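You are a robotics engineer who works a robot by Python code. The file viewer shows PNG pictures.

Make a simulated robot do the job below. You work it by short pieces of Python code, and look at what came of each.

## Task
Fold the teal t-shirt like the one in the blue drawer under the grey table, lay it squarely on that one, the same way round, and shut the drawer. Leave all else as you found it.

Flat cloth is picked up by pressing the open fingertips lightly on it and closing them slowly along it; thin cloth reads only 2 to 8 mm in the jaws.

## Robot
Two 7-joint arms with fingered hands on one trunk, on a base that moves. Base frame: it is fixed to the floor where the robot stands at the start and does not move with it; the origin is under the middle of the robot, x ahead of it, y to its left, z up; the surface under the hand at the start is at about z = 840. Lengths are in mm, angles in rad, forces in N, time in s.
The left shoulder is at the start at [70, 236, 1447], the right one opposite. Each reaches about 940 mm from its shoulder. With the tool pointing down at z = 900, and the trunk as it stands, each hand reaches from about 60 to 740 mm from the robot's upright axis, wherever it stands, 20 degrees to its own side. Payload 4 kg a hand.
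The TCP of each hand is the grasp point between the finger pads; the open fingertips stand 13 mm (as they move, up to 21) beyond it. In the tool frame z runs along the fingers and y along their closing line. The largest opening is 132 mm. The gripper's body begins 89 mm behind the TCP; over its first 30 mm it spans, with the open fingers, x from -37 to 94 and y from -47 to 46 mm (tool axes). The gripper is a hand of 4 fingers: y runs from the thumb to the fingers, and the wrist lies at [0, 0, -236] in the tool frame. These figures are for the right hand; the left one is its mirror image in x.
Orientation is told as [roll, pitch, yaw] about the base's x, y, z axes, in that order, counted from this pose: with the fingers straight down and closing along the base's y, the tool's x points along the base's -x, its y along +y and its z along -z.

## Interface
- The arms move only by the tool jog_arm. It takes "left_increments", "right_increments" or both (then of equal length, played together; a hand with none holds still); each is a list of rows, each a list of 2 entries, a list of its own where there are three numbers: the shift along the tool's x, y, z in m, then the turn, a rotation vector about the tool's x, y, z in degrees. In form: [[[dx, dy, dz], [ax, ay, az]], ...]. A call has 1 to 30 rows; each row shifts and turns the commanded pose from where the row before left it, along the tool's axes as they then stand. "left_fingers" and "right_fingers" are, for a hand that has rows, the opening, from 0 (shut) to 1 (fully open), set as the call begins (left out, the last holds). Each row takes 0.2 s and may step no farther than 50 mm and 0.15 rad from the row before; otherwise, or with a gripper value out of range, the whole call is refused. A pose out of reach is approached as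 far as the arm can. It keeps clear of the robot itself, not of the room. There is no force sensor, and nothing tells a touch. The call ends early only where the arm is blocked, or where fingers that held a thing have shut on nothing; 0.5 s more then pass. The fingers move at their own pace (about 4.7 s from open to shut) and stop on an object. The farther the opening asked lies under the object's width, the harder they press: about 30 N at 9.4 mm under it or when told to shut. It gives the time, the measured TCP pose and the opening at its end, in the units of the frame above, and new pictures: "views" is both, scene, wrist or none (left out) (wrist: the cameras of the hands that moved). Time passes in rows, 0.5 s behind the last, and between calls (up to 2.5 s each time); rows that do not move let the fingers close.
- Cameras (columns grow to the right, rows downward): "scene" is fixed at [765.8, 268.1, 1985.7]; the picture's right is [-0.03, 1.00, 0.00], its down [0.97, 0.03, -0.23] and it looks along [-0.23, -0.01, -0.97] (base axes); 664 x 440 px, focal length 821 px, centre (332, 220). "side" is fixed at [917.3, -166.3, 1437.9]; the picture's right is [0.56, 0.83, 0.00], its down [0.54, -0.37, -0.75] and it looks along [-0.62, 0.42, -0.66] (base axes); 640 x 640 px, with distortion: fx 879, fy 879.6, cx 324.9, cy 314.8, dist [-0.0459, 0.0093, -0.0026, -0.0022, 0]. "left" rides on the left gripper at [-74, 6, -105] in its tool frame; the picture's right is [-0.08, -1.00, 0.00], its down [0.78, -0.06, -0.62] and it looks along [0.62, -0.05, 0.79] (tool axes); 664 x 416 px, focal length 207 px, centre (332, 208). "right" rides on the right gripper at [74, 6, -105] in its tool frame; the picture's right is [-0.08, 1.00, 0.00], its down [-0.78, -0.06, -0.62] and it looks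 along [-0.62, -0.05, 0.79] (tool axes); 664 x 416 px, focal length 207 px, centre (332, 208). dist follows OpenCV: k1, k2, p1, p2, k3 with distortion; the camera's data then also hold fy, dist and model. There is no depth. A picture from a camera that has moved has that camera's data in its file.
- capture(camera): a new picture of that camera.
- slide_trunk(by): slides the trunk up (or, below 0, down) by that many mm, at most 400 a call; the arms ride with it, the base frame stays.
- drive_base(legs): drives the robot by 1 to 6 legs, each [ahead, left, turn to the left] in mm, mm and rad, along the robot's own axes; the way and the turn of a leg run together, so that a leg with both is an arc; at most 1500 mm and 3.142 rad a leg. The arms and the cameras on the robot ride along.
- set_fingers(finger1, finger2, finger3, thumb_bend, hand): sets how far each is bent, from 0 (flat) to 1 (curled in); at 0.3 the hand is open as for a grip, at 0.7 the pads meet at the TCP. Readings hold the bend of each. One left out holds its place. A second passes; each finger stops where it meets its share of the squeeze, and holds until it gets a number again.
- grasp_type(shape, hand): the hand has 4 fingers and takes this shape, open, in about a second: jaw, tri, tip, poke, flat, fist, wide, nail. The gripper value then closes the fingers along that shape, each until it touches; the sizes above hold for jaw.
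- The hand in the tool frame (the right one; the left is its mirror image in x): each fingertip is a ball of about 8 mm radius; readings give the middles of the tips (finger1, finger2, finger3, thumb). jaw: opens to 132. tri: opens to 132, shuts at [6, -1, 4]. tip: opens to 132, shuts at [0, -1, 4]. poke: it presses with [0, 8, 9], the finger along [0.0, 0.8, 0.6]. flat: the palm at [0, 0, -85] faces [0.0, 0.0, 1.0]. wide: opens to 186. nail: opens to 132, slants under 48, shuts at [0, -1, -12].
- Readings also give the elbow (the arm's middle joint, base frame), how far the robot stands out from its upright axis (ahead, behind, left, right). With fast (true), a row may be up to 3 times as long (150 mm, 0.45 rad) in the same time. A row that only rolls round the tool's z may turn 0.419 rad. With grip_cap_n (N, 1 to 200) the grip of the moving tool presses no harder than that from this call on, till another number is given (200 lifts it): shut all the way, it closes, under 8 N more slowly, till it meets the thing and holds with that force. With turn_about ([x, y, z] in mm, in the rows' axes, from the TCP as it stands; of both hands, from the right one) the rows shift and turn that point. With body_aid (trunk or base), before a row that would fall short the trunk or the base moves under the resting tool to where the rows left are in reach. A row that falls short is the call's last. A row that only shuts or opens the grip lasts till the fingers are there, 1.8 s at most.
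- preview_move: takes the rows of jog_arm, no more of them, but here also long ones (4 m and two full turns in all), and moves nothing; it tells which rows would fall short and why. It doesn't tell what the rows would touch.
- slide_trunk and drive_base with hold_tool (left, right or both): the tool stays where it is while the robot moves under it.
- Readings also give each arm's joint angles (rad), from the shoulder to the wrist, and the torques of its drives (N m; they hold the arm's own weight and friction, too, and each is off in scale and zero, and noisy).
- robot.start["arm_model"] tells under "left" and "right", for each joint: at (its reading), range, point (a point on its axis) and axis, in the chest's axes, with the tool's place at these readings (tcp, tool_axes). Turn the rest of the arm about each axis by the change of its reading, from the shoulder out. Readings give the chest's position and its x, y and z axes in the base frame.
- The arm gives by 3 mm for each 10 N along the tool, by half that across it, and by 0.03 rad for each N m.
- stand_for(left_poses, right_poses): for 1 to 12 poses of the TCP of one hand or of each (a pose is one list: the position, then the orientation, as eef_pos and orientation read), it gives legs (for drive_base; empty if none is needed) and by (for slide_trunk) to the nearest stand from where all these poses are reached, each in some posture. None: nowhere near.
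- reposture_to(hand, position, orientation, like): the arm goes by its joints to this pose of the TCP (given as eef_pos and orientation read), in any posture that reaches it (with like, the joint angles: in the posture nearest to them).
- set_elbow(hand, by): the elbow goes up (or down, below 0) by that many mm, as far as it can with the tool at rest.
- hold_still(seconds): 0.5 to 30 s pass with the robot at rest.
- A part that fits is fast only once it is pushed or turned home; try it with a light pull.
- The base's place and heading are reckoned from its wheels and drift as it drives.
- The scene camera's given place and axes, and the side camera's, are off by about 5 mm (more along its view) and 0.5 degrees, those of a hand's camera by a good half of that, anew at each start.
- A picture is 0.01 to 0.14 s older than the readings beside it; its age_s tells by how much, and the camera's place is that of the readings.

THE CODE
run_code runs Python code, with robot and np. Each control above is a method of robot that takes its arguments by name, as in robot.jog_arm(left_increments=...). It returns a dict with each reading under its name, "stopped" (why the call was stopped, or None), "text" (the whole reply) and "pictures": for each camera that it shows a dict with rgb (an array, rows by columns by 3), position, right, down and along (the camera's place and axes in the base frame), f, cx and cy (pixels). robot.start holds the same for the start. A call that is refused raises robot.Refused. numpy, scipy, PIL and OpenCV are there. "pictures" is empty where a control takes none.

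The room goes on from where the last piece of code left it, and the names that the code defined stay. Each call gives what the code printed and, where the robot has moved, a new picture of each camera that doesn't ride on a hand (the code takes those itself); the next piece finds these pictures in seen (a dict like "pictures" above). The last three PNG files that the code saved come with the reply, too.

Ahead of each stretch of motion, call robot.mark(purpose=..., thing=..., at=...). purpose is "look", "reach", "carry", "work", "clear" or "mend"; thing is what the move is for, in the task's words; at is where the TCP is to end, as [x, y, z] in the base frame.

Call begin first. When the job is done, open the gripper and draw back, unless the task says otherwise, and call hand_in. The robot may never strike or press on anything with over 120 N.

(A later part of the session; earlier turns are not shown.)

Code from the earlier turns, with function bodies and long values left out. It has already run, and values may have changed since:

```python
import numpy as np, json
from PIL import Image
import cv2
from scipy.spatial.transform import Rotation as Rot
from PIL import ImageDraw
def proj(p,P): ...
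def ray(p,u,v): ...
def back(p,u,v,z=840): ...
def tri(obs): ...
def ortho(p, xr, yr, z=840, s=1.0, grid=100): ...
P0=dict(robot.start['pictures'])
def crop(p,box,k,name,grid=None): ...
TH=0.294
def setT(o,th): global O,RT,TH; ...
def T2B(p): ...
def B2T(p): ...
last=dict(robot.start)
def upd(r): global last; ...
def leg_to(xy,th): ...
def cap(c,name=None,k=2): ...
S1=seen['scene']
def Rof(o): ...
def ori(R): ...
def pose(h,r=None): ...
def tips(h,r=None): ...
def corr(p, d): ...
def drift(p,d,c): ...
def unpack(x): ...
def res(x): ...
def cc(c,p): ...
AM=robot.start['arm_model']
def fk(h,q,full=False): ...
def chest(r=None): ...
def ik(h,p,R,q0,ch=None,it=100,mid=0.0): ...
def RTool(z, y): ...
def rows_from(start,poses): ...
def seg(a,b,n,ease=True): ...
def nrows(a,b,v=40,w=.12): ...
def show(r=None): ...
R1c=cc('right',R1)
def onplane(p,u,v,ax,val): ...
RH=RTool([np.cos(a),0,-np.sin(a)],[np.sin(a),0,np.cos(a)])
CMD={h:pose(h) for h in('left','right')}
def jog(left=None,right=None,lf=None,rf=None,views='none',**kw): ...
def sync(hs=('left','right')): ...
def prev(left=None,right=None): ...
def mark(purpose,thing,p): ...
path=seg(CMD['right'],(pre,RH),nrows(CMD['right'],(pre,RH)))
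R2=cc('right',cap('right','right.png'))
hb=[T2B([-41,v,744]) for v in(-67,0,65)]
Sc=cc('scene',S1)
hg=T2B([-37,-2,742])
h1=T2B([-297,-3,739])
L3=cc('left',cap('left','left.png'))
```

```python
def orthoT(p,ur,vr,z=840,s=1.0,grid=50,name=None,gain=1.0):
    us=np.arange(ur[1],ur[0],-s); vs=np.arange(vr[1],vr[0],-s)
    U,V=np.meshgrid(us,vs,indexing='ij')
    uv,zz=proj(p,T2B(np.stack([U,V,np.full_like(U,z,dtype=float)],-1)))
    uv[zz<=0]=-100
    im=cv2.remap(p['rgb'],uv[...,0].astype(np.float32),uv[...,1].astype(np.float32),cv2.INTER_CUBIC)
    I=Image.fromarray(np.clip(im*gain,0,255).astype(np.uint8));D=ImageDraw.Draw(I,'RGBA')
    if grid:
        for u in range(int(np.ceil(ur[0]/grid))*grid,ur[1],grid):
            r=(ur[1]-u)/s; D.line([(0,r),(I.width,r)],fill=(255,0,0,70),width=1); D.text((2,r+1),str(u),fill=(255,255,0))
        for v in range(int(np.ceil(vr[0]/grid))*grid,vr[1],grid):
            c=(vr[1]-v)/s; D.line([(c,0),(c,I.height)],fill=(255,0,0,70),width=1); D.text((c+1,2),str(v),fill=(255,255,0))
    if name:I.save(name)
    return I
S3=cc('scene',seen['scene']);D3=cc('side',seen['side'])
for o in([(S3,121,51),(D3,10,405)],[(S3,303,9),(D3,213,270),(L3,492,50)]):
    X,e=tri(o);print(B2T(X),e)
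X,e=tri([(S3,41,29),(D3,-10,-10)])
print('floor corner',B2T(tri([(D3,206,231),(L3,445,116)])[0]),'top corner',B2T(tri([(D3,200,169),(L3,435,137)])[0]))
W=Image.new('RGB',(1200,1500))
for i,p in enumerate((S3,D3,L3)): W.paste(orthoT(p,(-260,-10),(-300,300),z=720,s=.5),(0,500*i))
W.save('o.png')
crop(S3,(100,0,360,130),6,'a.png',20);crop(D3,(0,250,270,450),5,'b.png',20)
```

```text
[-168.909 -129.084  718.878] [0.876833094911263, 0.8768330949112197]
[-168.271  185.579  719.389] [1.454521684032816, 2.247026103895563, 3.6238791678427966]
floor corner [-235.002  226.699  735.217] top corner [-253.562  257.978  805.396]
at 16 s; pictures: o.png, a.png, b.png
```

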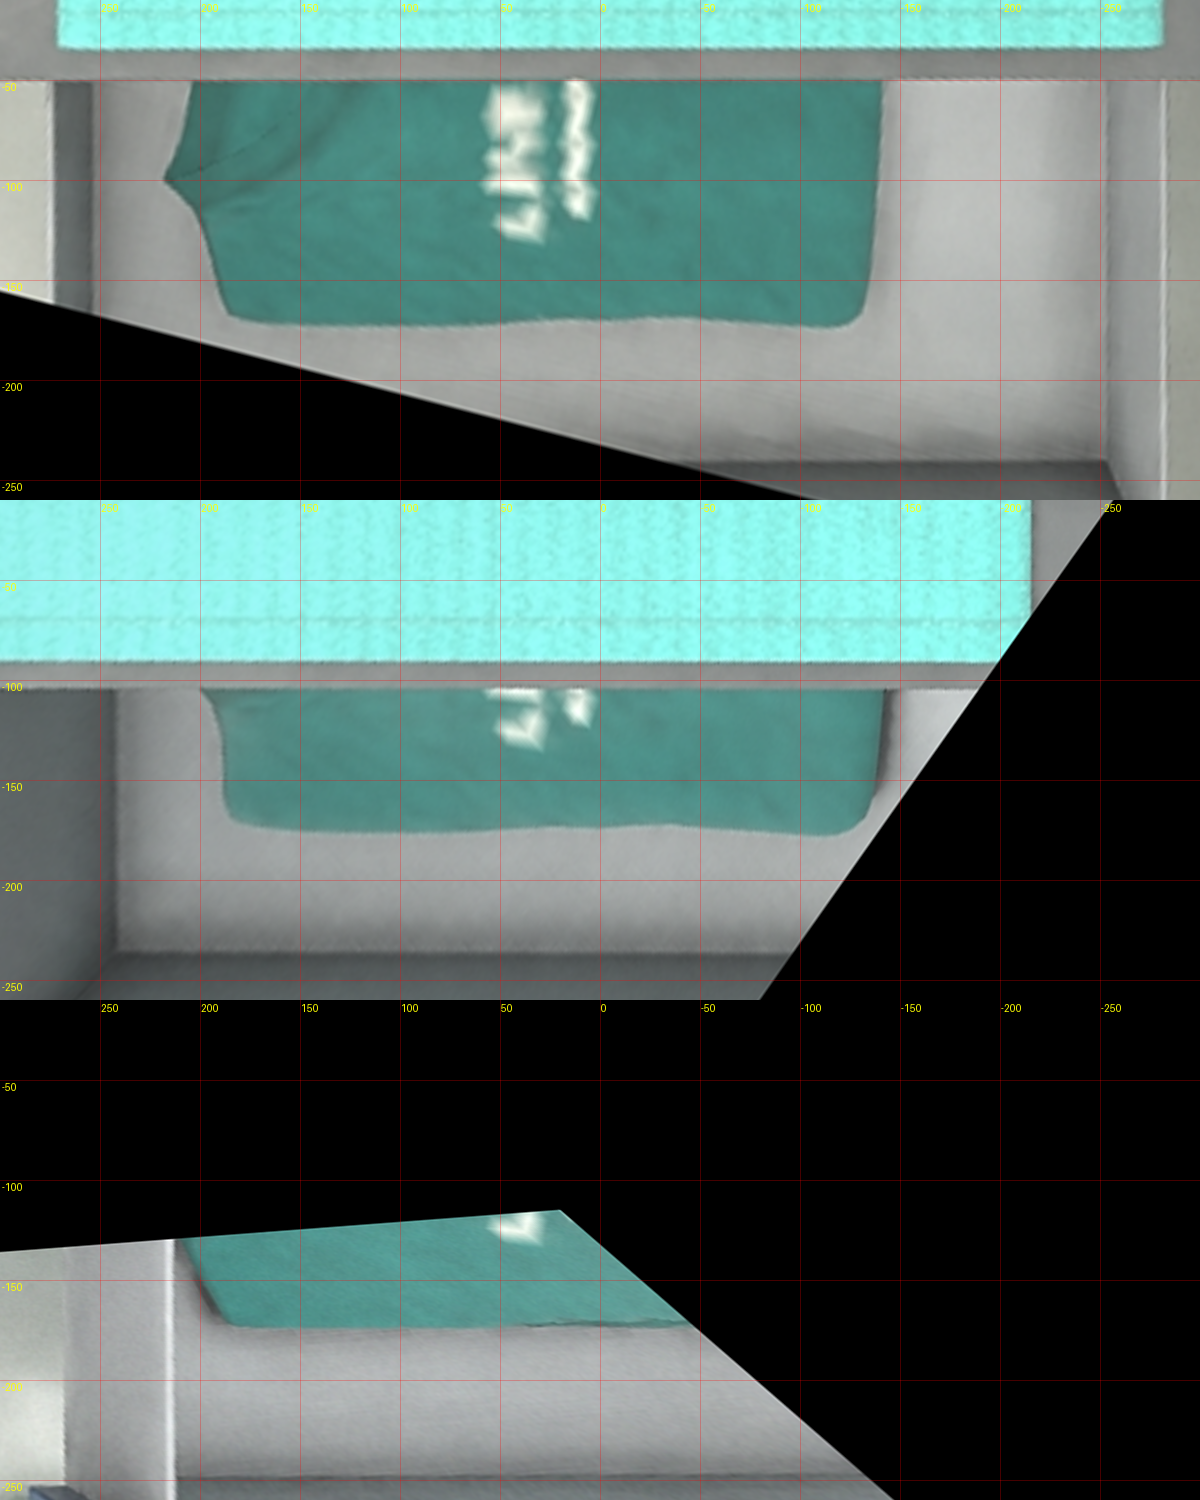

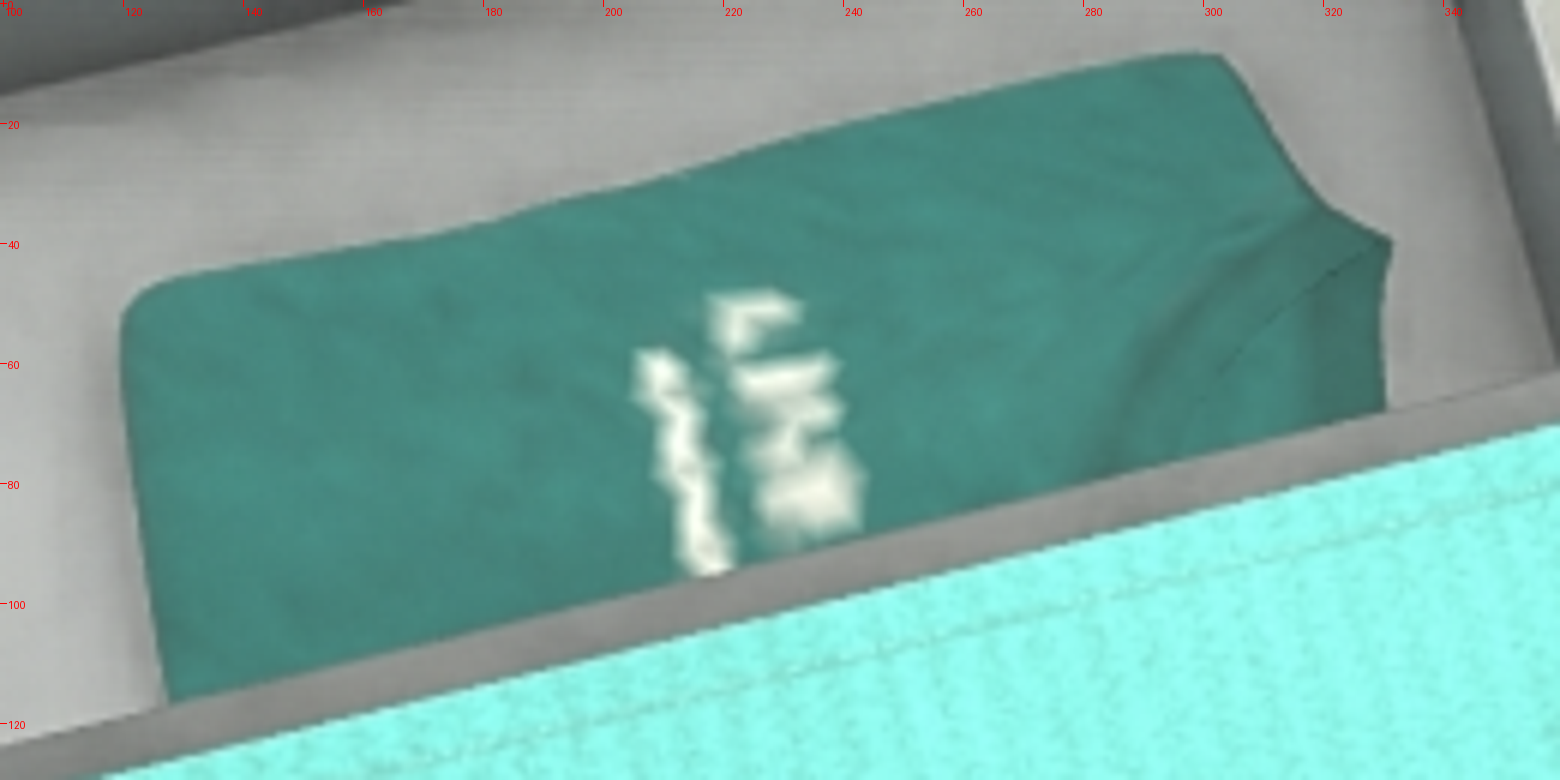

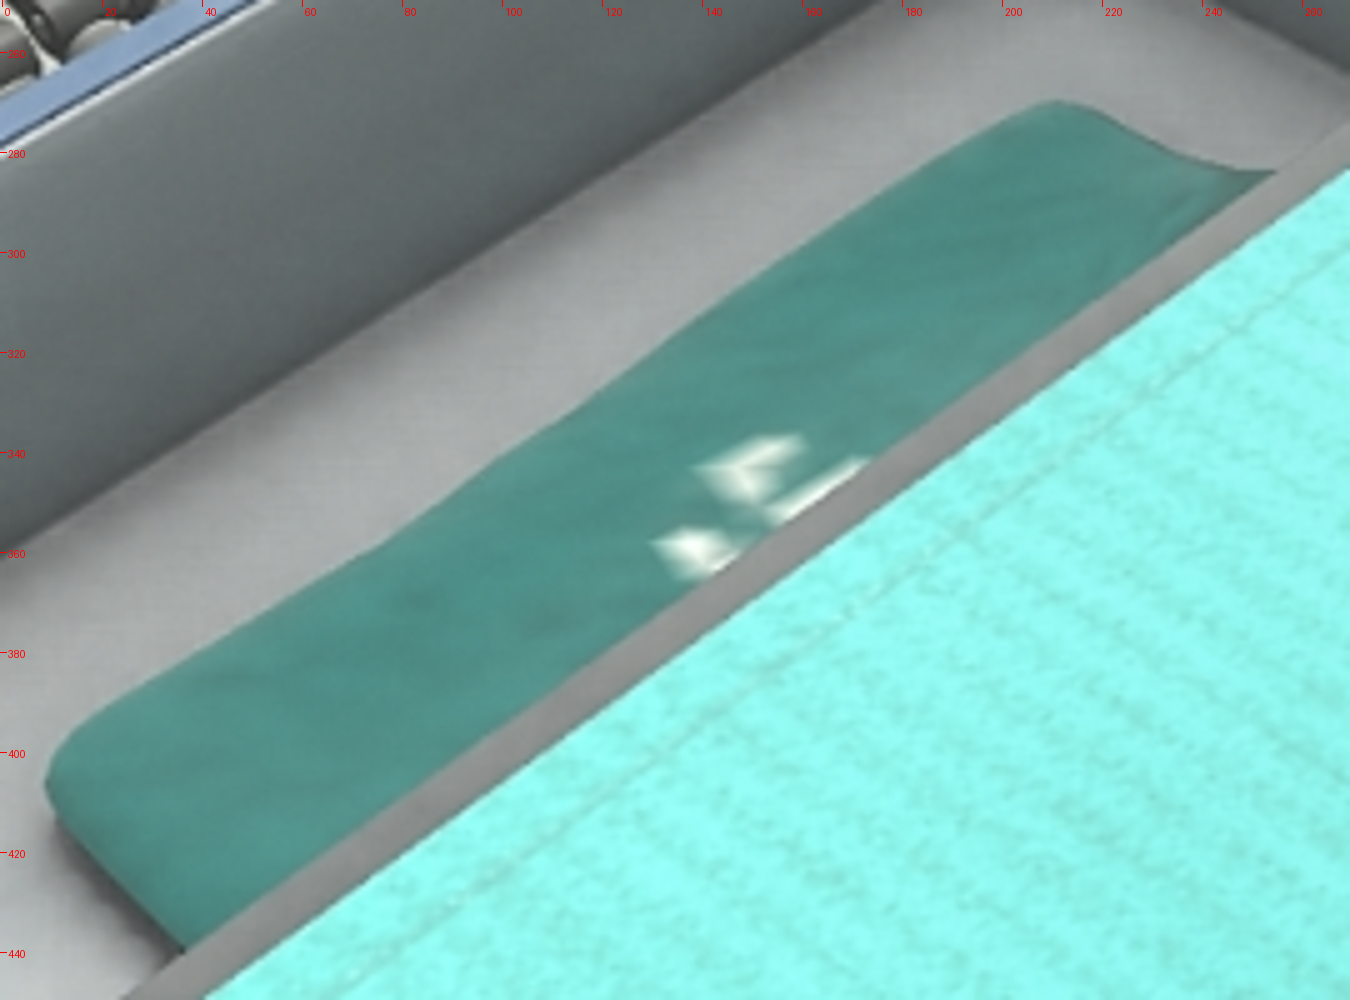

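```python
h2=T2B([-387,-3,739]);mark('work','blue drawer',h2)
prev(right=seg(CMD['right'],(T2B([-470,-3,739]),RH),12))
r=jog(right=seg(CMD['right'],(h2,RH),7));show();print(last['right_fingertips'],last['right_joint torques'])
L4=cc('left',cap('left','left.png'));S4=cc('scene',cap('scene'));D4=cc('side',cap('side'))
W=Image.new('RGB',(1200,1400))
for i,p in enumerate((S4,L4)): W.paste(orthoT(p,(-350,0),(-300,300),z=720,s=.5),(0,700*i))
W.save('o.png')
```

```text
right hand would fall short: row 8, 9, 10, 11, 12 (row 8: the arm would meet the robot's body; short by 8.0 mm and 0.0 rad; the last pose is in reach with the trunk moved by 50.0 mm; with body_aid the robot looks for a place from which the rows are in reach)
right fingertips at the last pose, as now bent (base frame): [[-153.0, -32.0, 735.0], [-138.0, -52.0, 742.0], [-139.0, -76.0, 736.0], [-148.0, -55.0, 735.0]]
right err(T) [ 1.  -1.1 -3.7] rot [-0.002  0.002 -0.002]
t 18.3 stopped None base [-344.0, -109.5, 0.281] chest [-344.8, -105.4, 1325.9]
left T [-258.6  377.8  935.3] z [-0.002  0.005 -1.   ] y [0.004 1.    0.005] w 132.0 q [-0.89, 2.194, 0.347, 2.077, -0.848, 0.047, -2.231] elb [-424.  512. 1437.]
right T [-386.    -4.1  735.3] z [ 0.865 -0.003 -0.502] y [0.502 0.001 0.865] w 0.0 q [-0.393, 0.147, -1.18, 1.529, 1.154, -0.11, 0.183] elb [-734. -254. 1000.]
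[[23.0, -1.9, 2.1], [-0.5, 7.2, 5.0], [-21.9, -3.1, 2.5], [-0.1, -4.4, 0.1]] [-2.52, -5.86, -3.08, 13.21, 1.31, 1.94, -0.03]
at 18 s; pictures: scene, side, left.png, o.png
```

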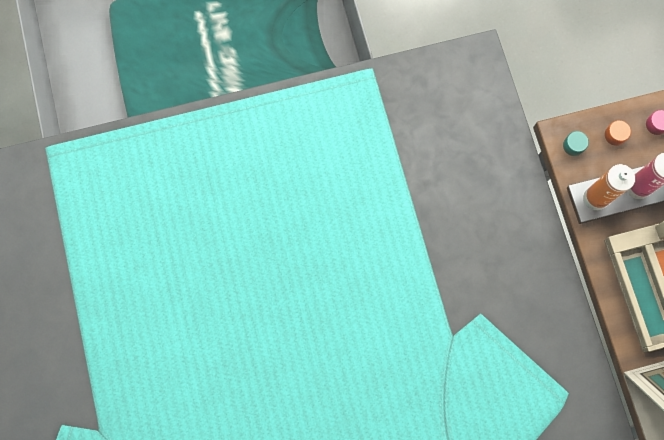

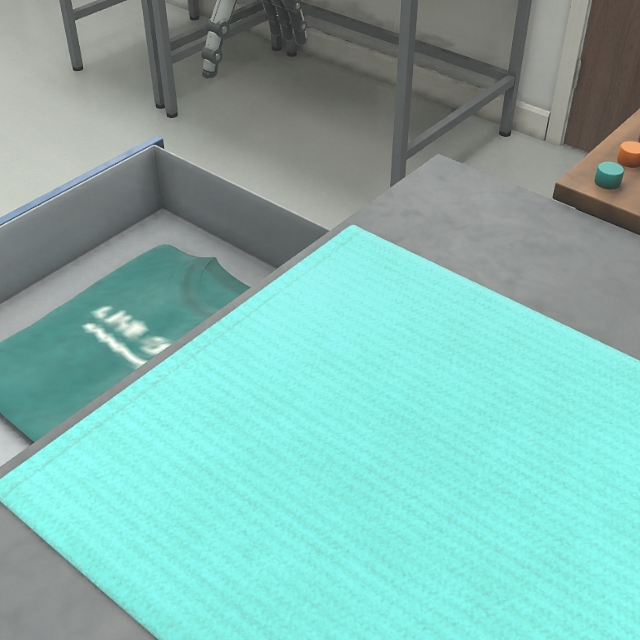

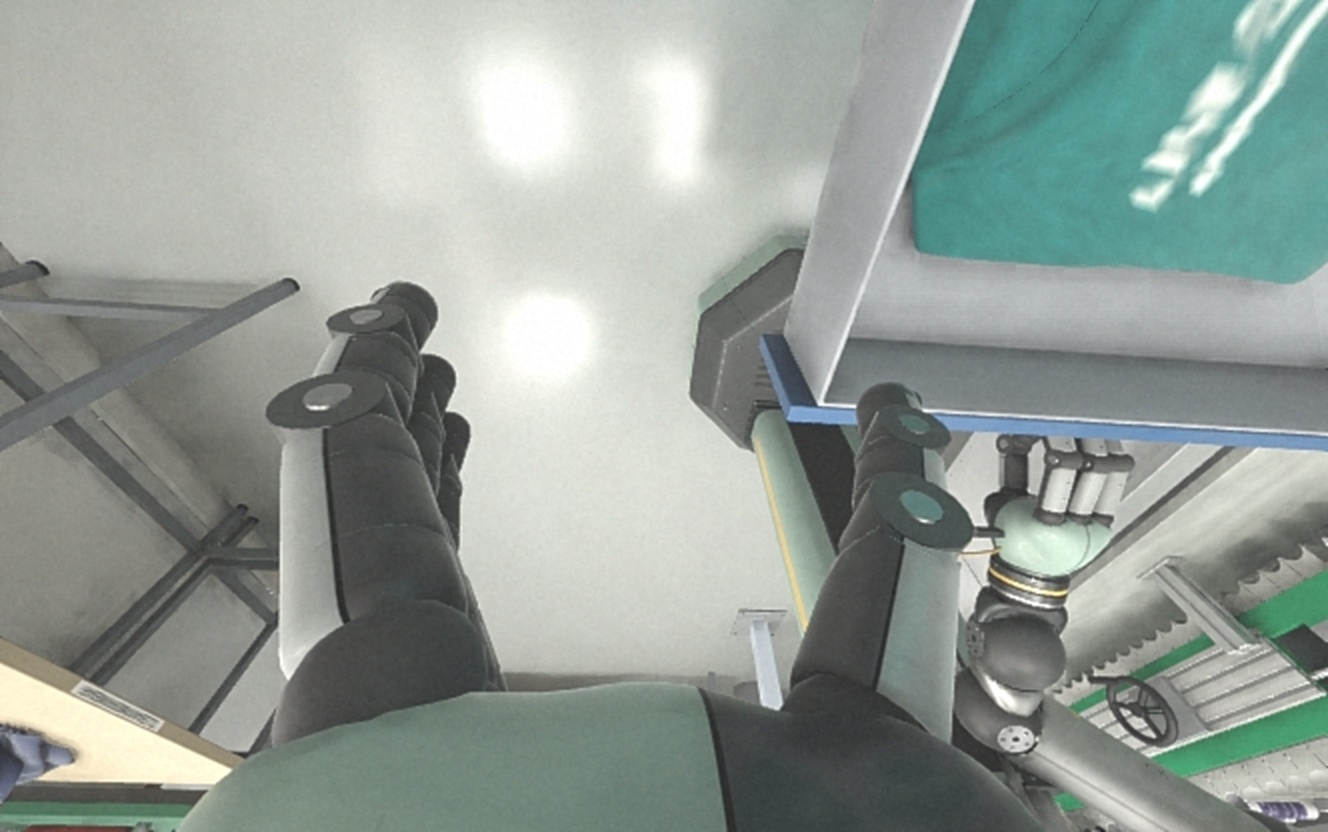

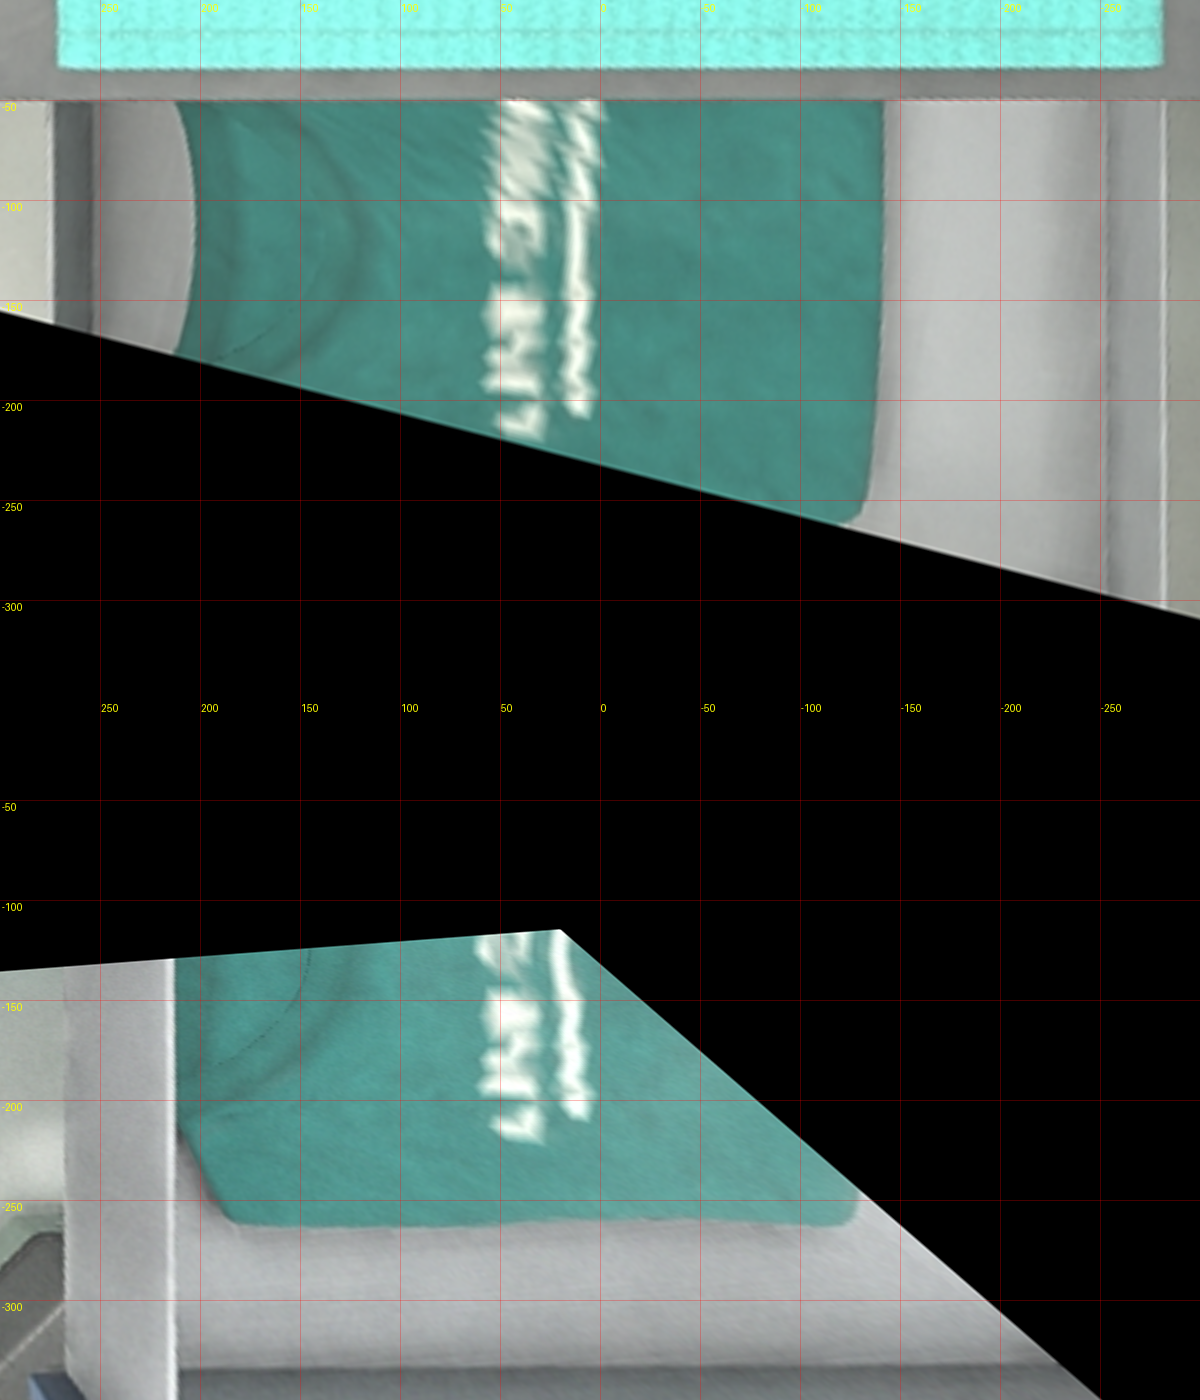

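```python
R0c=cc('right',P0['right'])
for n,(u,v) in dict(neckL=(516,306),shL=(581,285),shR=(396,318),cuffRup=(323,311),cuffRlow=(334.5,275.3),tableFR=(325,339),tablefar=(660,287)).items(): print(n,B2T(back(R0c,u,v,840)))
for n,(u,v) in dict(cuffLup=(568,393),cuffLlow=(480,314),apL=(452,336),hemL=(372.3,67.2),hemR=(44.5,147)).items(): print(n,B2T(back(Sc,u,v,840)))
# heights on the model shirt
print(B2T(tri([(S3,331,39.5),(D3,256,283)])[0]))
print('print L',B2T(tri([(S3,219,49),(D3,139,343)])[0]), B2T(tri([(S3,208,58),(D3,131,358)])[0]))
W=Image.new('RGB',(1200,700));W.paste(orthoT(D4,(-350,0),(-300,300),z=722,s=.5),(0,0));W.save('o.png')
crop(D4,(0,220,270,450),5,'b.png',20)
orthoT(R0c,(0,760),(-470,470),z=840,s=.7,name='a.png')
```

```text
neckL [709.772  84.375 840.   ]
shL [655.386 208.004 840.   ]
shR [ 663.538 -213.422  840.   ]
cuffRup [ 553.211 -384.411  840.   ]
cuffRlow [ 415.433 -299.884  840.   ]
tableFR [ 725.268 -449.623  840.   ]
tablefar [732.123 380.54  840.   ]
cuffLup [550.455 383.938 840.   ]
cuffLlow [415.09 298.32 840.  ]
apL [434.649 251.136 840.   ]
hemL [ 15.595 250.685 840.   ]
hemR [  16.905 -250.746  840.   ]
[-112.827  217.868  703.151]
print L [-131.886   30.151  720.411] [-121.987    8.549  717.702]
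at 18 s; pictures: o.png, b.png, a.png
```

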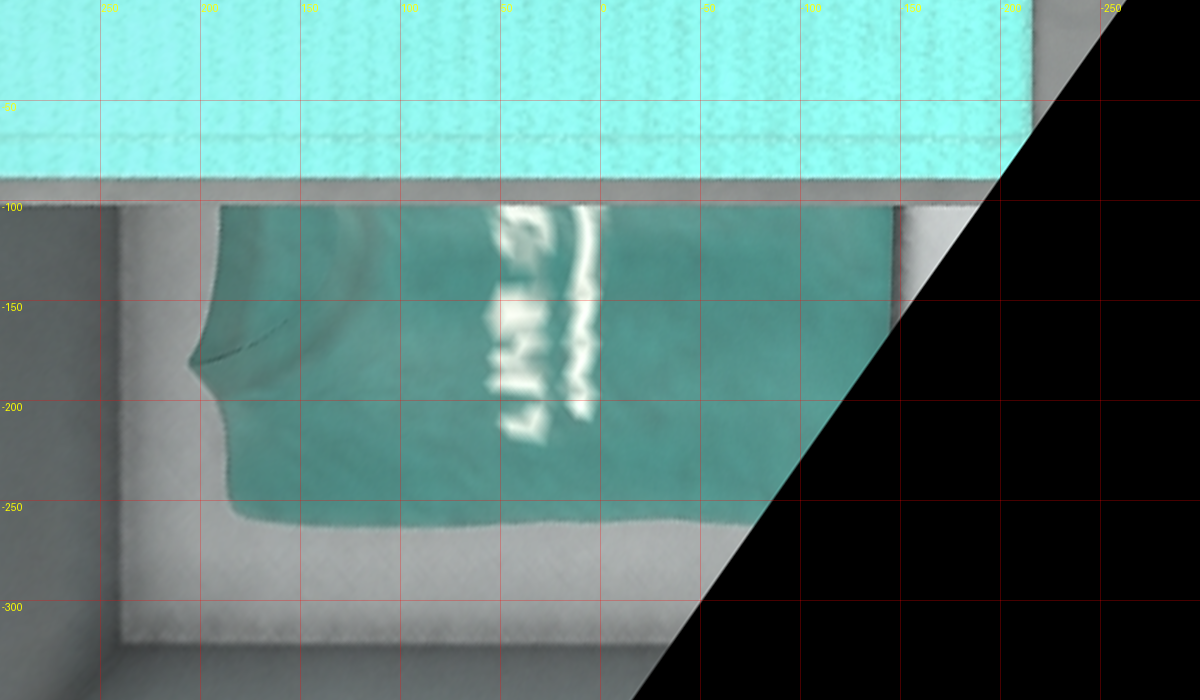

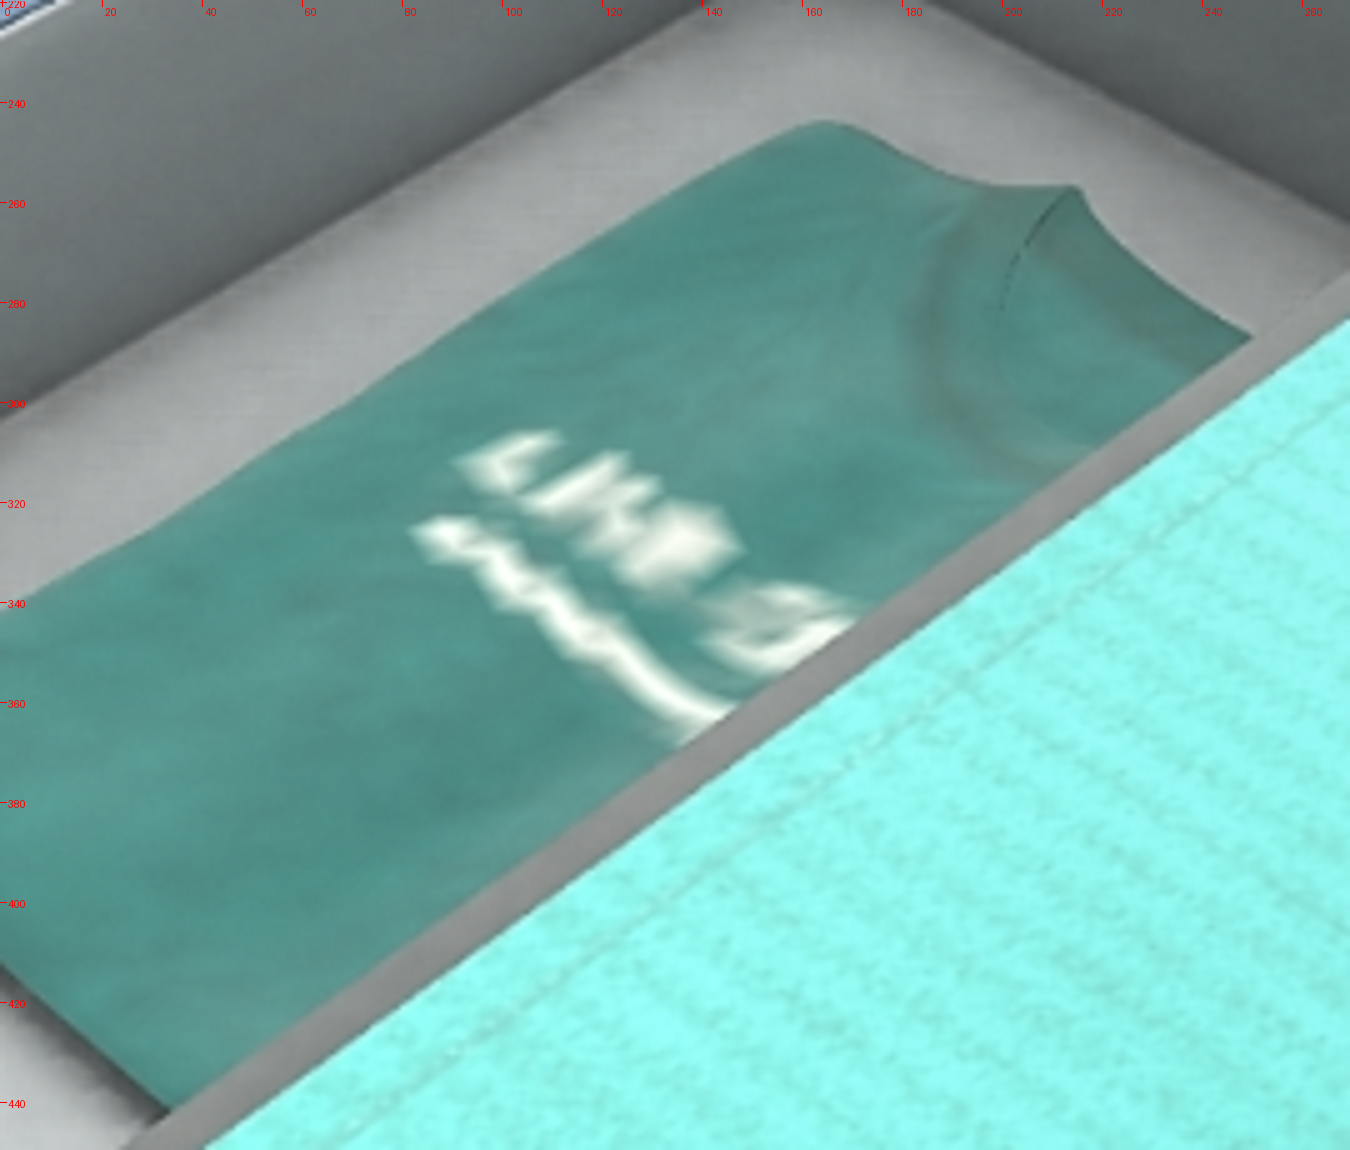

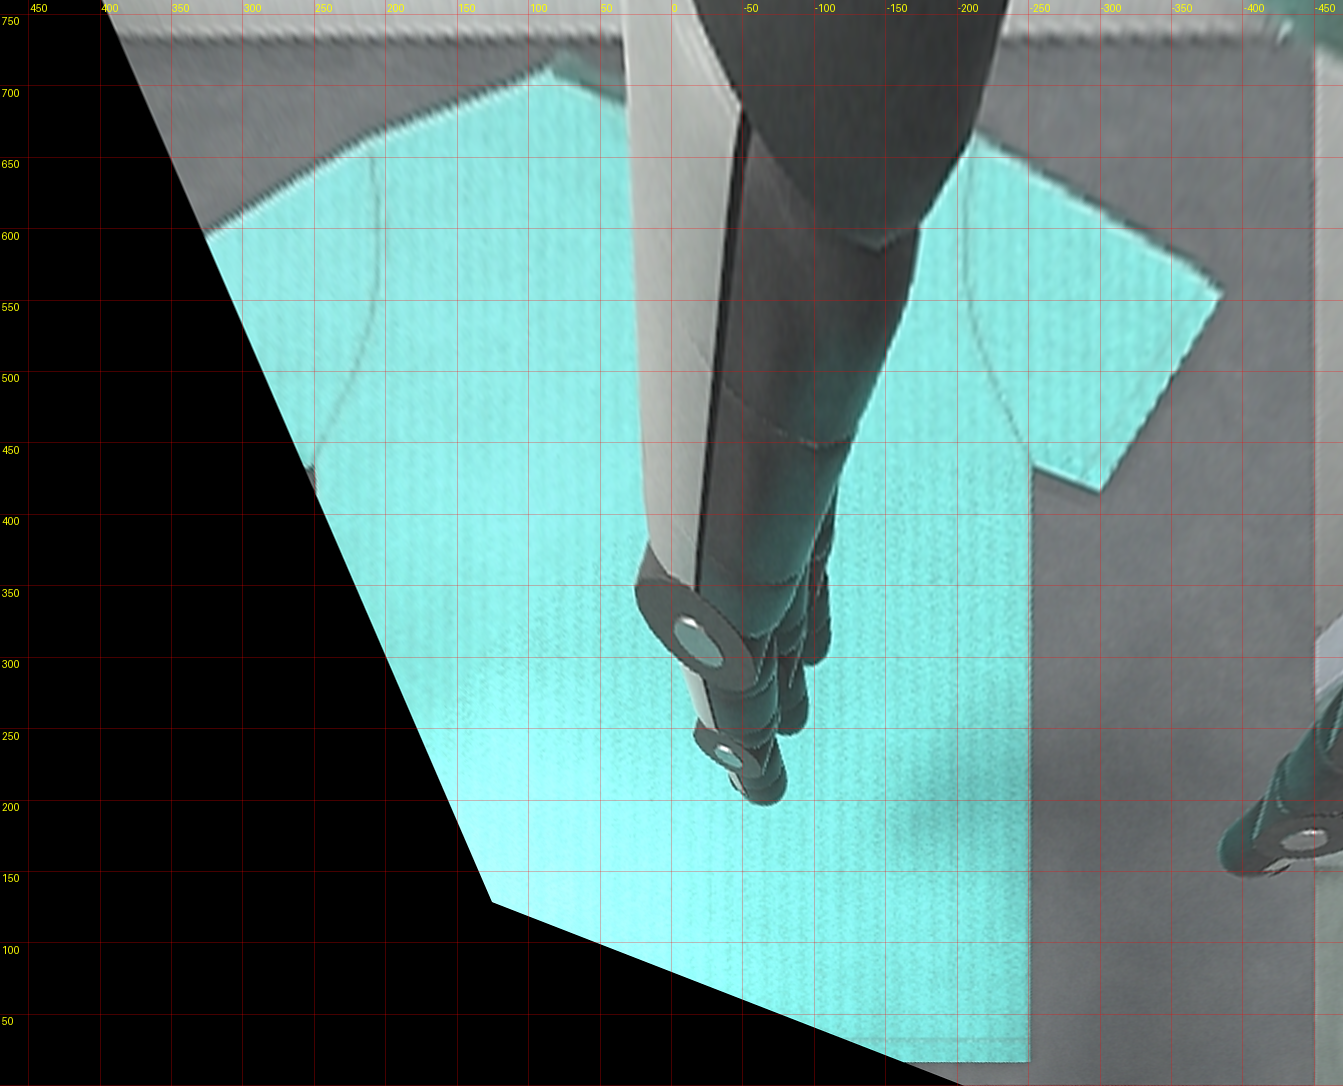

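```python
h0=T2B([-36,-3,739]);mark('work','blue drawer',h0)
r=jog(right=seg(CMD['right'],(h0,RH),14));show();print(last['right_fingertips'],last['right_joint torques'])
R5=cc('right',cap('right','right.png'))
```

```text
right err(T) [-2.7 -2.  -5.3] rot [-0.002  0.001 -0.005]
t 21.5 stopped None base [-343.9, -109.5, 0.281] chest [-343.1, -104.1, 1326.3]
left T [-258.3  377.8  935.2] z [-0.002  0.005 -1.   ] y [0.002 1.    0.005] w 132.0 q [-0.887, 2.19, 0.346, 2.082, -0.85, 0.044, -2.229] elb [-425.  513. 1437.]
right T [-38.7  -5.  733.7] z [ 0.865 -0.006 -0.501] y [ 0.501 -0.001  0.865] w 0.0 q [0.241, -0.075, -0.82, 0.991, 0.641, -0.333, 0.363] elb [-508. -185.  997.]
[[23.4, -10.2, -2.7], [-0.3, 8.1, 5.9], [-22.9, -10.4, -2.1], [-0.3, -3.2, -0.2]] [16.3, -7.63, 1.52, 17.54, 2.0, 2.11, 0.01]
at 21 s; pictures: scene, side, right.png
```

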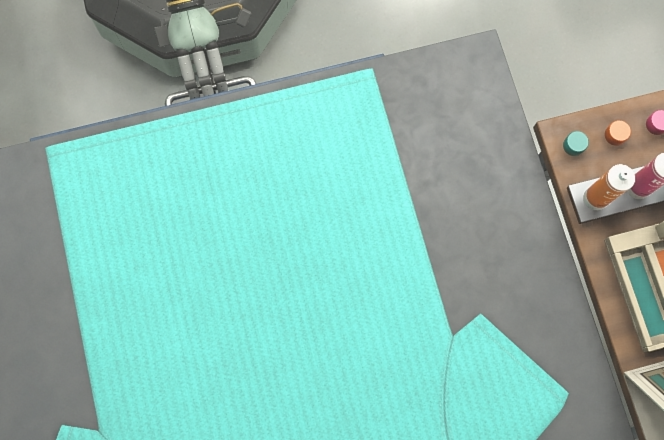

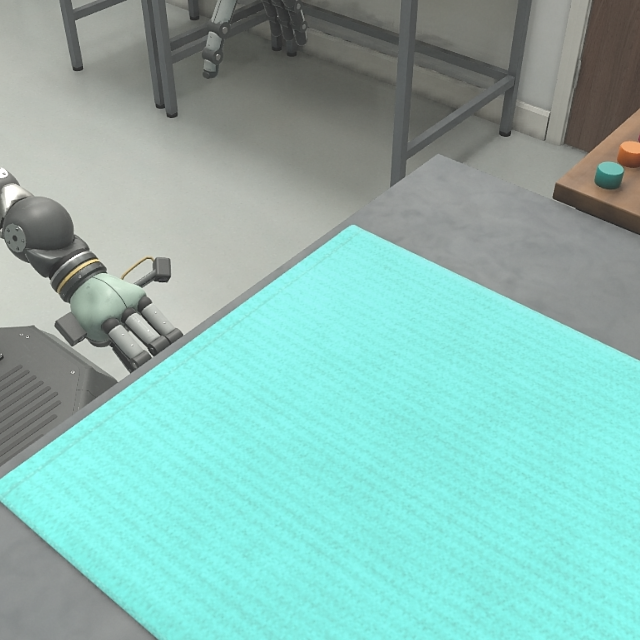

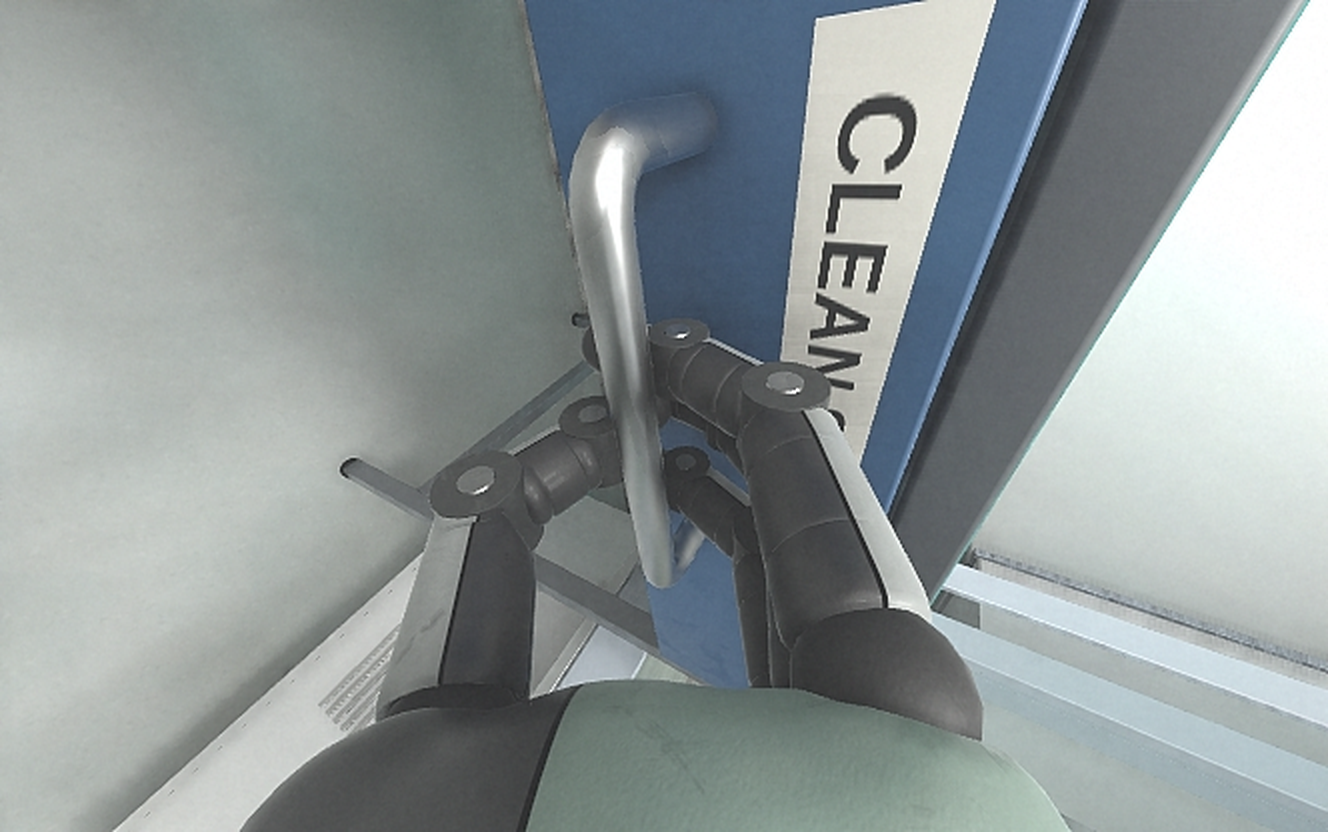

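```python
def chest_at(u,v,hd,z): 
    return T2B([u,v,z]),Rot.from_euler('z',TH+hd).as_matrix()
def down(yaw=0,lean=0,pitch=0):
    # y along +v turned by yaw (deg); lean: fingertips point toward +v by lean deg; pitch: toward +u
    R=RTool([0,0,-1],[-np.sin(np.radians(yaw)),np.cos(np.radians(yaw)),0])
    return Rot.from_rotvec(RT[:,1]*np.radians(-pitch)).as_matrix()@Rot.from_rotvec(RT[:,0]*np.radians(lean)).as_matrix()@R
print(RT.T@down(0,30)[:,2],RT.T@down(0,0,30)[:,2])
def margin(h,q):
    rg=np.array(AM[h]['range']);return float(np.min(np.minimum(q-rg[:,0],rg[:,1]-q)))
def trace(h,poses,q0,ch,verbose=True):
    q=np.array(q0);out=[]
    for p,R in poses:
        q,e,er=ik(h,p,R,q,ch,mid=.15,it=60)
        el=ch[0]+ch[1]@fk(h,q,True)[2][3]
        if verbose:print('  ',h,B2T(p).round(0),q.round(2),'err',round(e,1),round(er,2),'m',round(margin(h,q),2),'elb',B2T(el).round(0))
        out.append((q,e,er))
    return out
ZT=850
def foldposes(s,yawh=0,yaws=0):
    hem=[(T2B([45,s*230,ZT]),down(yawh)),(T2B([45,s*147,ZT+75]),down(yawh,s*20)),(T2B([45,s*66,ZT+10]),down(yawh,s*40))]
    slv=[(T2B([540,s*345,ZT]),down(yaws)),(T2B([540,s*147,ZT+150]),down(yaws,s*10)),(T2B([540,-s*50,ZT+15]),down(yaws,s*20))]
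    return hem,slv
qR0=robot.start['right_joint angles'];qL0=last['left_joint angles']
for s in(1,-1):
    hem,slv=foldposes(s)
    for st in[(-170,s*30,-s*.55,1400),(-150,s*60,-s*.4,1400)]:
        ch=chest_at(*st);print(s,st)
        trace('right',hem if s>0 else slv,qR0,ch);trace('left',slv if s>0 else hem,qL0,ch)
def pl(p,R): return [float(v) for v in np.r_[p,ori(R)]]
hem,slv=foldposes(1)
print(robot.stand_for(left_poses=[pl(*a) for a in slv],right_poses=[pl(*a) for a in hem])['text'])
```

```text
[ 0.     0.5   -0.866] [ 0.5   -0.    -0.866]
1 (-170, 30, -0.55, 1400)
   right [ 45. 230. 850.] [ 0.01 -0.38 -1.52  1.26 -0.13 -1.65 -0.47] err 5.5 0.01 m 0.02 elb [-151.  -74. 1090.]
   right [ 45. 147. 925.] [-0.27 -0.14 -1.14  1.88  0.01 -1.7  -1.03] err 0.0 0.0 m 0.27 elb [-263. -103. 1068.]
   right [ 45.  66. 860.] [-0.63 -0.38 -0.45  1.85  0.37 -1.65 -2.27] err 48.0 0.09 m 0.02 elb [-303.   -1. 1126.]
   left [540. 345. 850.] [-1.13  2.24 -0.02  1.2  -0.13  0.47 -1.97] err 175.6 0.27 m 0.02 elb [ 328.  317. 1465.]
   left [ 540.  147. 1000.] [-1.13  2.52  0.33  1.4  -0.81  0.43 -1.87] err 17.3 0.03 m 0.02 elb [ 343.  217. 1498.]
   left [540. -50. 865.] [-1.13  2.55  0.43  1.09 -0.77  0.51 -1.55] err 302.7 0.63 m 0.02 elb [ 342.  206. 1501.]
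1 (-150, 60, -0.4, 1400)
   right [ 45. 230. 850.] [ 0.01 -0.24 -1.42  1.46 -0.18 -1.7  -0.37] err 0.0 0.0 m 0.16 elb [-129.  -83. 1070.]
   right [ 45. 147. 925.] [-0.32 -0.02 -1.05  2.04  0.04 -1.7  -1.01] err 0.0 0.0 m 0.31 elb [-254. -117. 1066.]
   right [ 45.  66. 860.] [-0.64 -0.38 -0.36  1.97  0.74 -1.69 -2.61] err 42.1 0.09 m 0.02 elb [-281.    9. 1127.]
   left [540. 345. 850.] [-1.13  2.45  0.09  1.26 -0.21  0.43 -1.93] err 196.3 0.28 m 0.02 elb [ 324.  351. 1488.]
   left [ 540.  147. 1000.] [-1.13  2.55  0.54  1.33 -0.91  0.43 -1.86] err 88.3 0.22 m 0.02 elb [ 330.  308. 1504.]
   left [540. -50. 865.] [-1.13  2.55  0.58  1.12 -0.86  0.43 -1.53] err 373.2 0.78 m 0.02 elb [ 330.  307. 1504.]
-1 (-170, -30, 0.55, 1400)
   right [ 540. -345.  850.] [ 0.34  0.37  0.8   1.1  -0.29 -1.59 -1.59] err 0.0 0.0 m 0.41 elb [ 195. -256. 1110.]
   right [ 540. -147. 1000.] [ 0.45  0.29  0.24  1.48 -0.06 -1.99 -1.31] err 10.7 0.05 m 0.02 elb [ 212. -198. 1116.]
   right [540.  50. 865.] [ 0.84  0.08 -0.3   0.53  0.01 -1.57 -0.91] err 0.0 0.0 m 0.44 elb [ 258.  -66. 1193.]
   left [  45. -230.  850.] [-1.13  2.55  0.97  2.49  0.81 -1.99 -2.93] err 805.8 1.8 m 0.02 elb [ -87.  498. 1514.]
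   left [  45. -147.  925.] [-1.13  2.55  0.74  2.49  1.07 -1.82 -2.98] err 669.4 1.75 m 0.02 elb [ -89.  501. 1508.]
   left [ 45. -66. 860.] [-1.13  2.55  0.66  2.36  0.07 -0.46 -2.19] err 402.5 0.77 m 0.02 elb [ -90.  502. 1506.]
-1 (-150, -60, 0.4, 1400)
   right [ 540. -345.  850.] [ 0.4   0.26  0.56  1.12 -0.28 -1.6  -1.5 ] err 0.0 0.0 m 0.4 elb [ 187. -291. 1106.]
   right [ 540. -147. 1000.] [ 0.56  0.18 -0.01  1.4  -0.03 -1.99 -1.24] err 6.5 0.03 m 0.02 elb [ 219. -229. 1127.]
   right [540.  50. 865.] [ 0.94 -0.13 -0.42  0.35  0.   -1.51 -0.86] err 22.9 0.01 m 0.27 elb [ 252.  -85. 1223.]
   left [  45. -230.  850.] [-1.13  2.55  0.89  2.49  0.87 -1.99 -2.86] err 750.8 1.74 m 0.02 elb [  10.  451. 1512.]
   left [  45. -147.  925.] [-1.13  2.55  0.72  2.49  1.18 -1.46 -2.98] err 623.9 1.6 m 0.02 elb [   9.  454. 1508.]
   left [ 45. -66. 860.] [-1.13  2.55  0.53  2.39  0.2  -0.5  -2.28] err 361.3 0.69 m 0.02 elb [   7.  457. 1503.]
legs: None
by: None
at 21 s; pictures: scene, side
```

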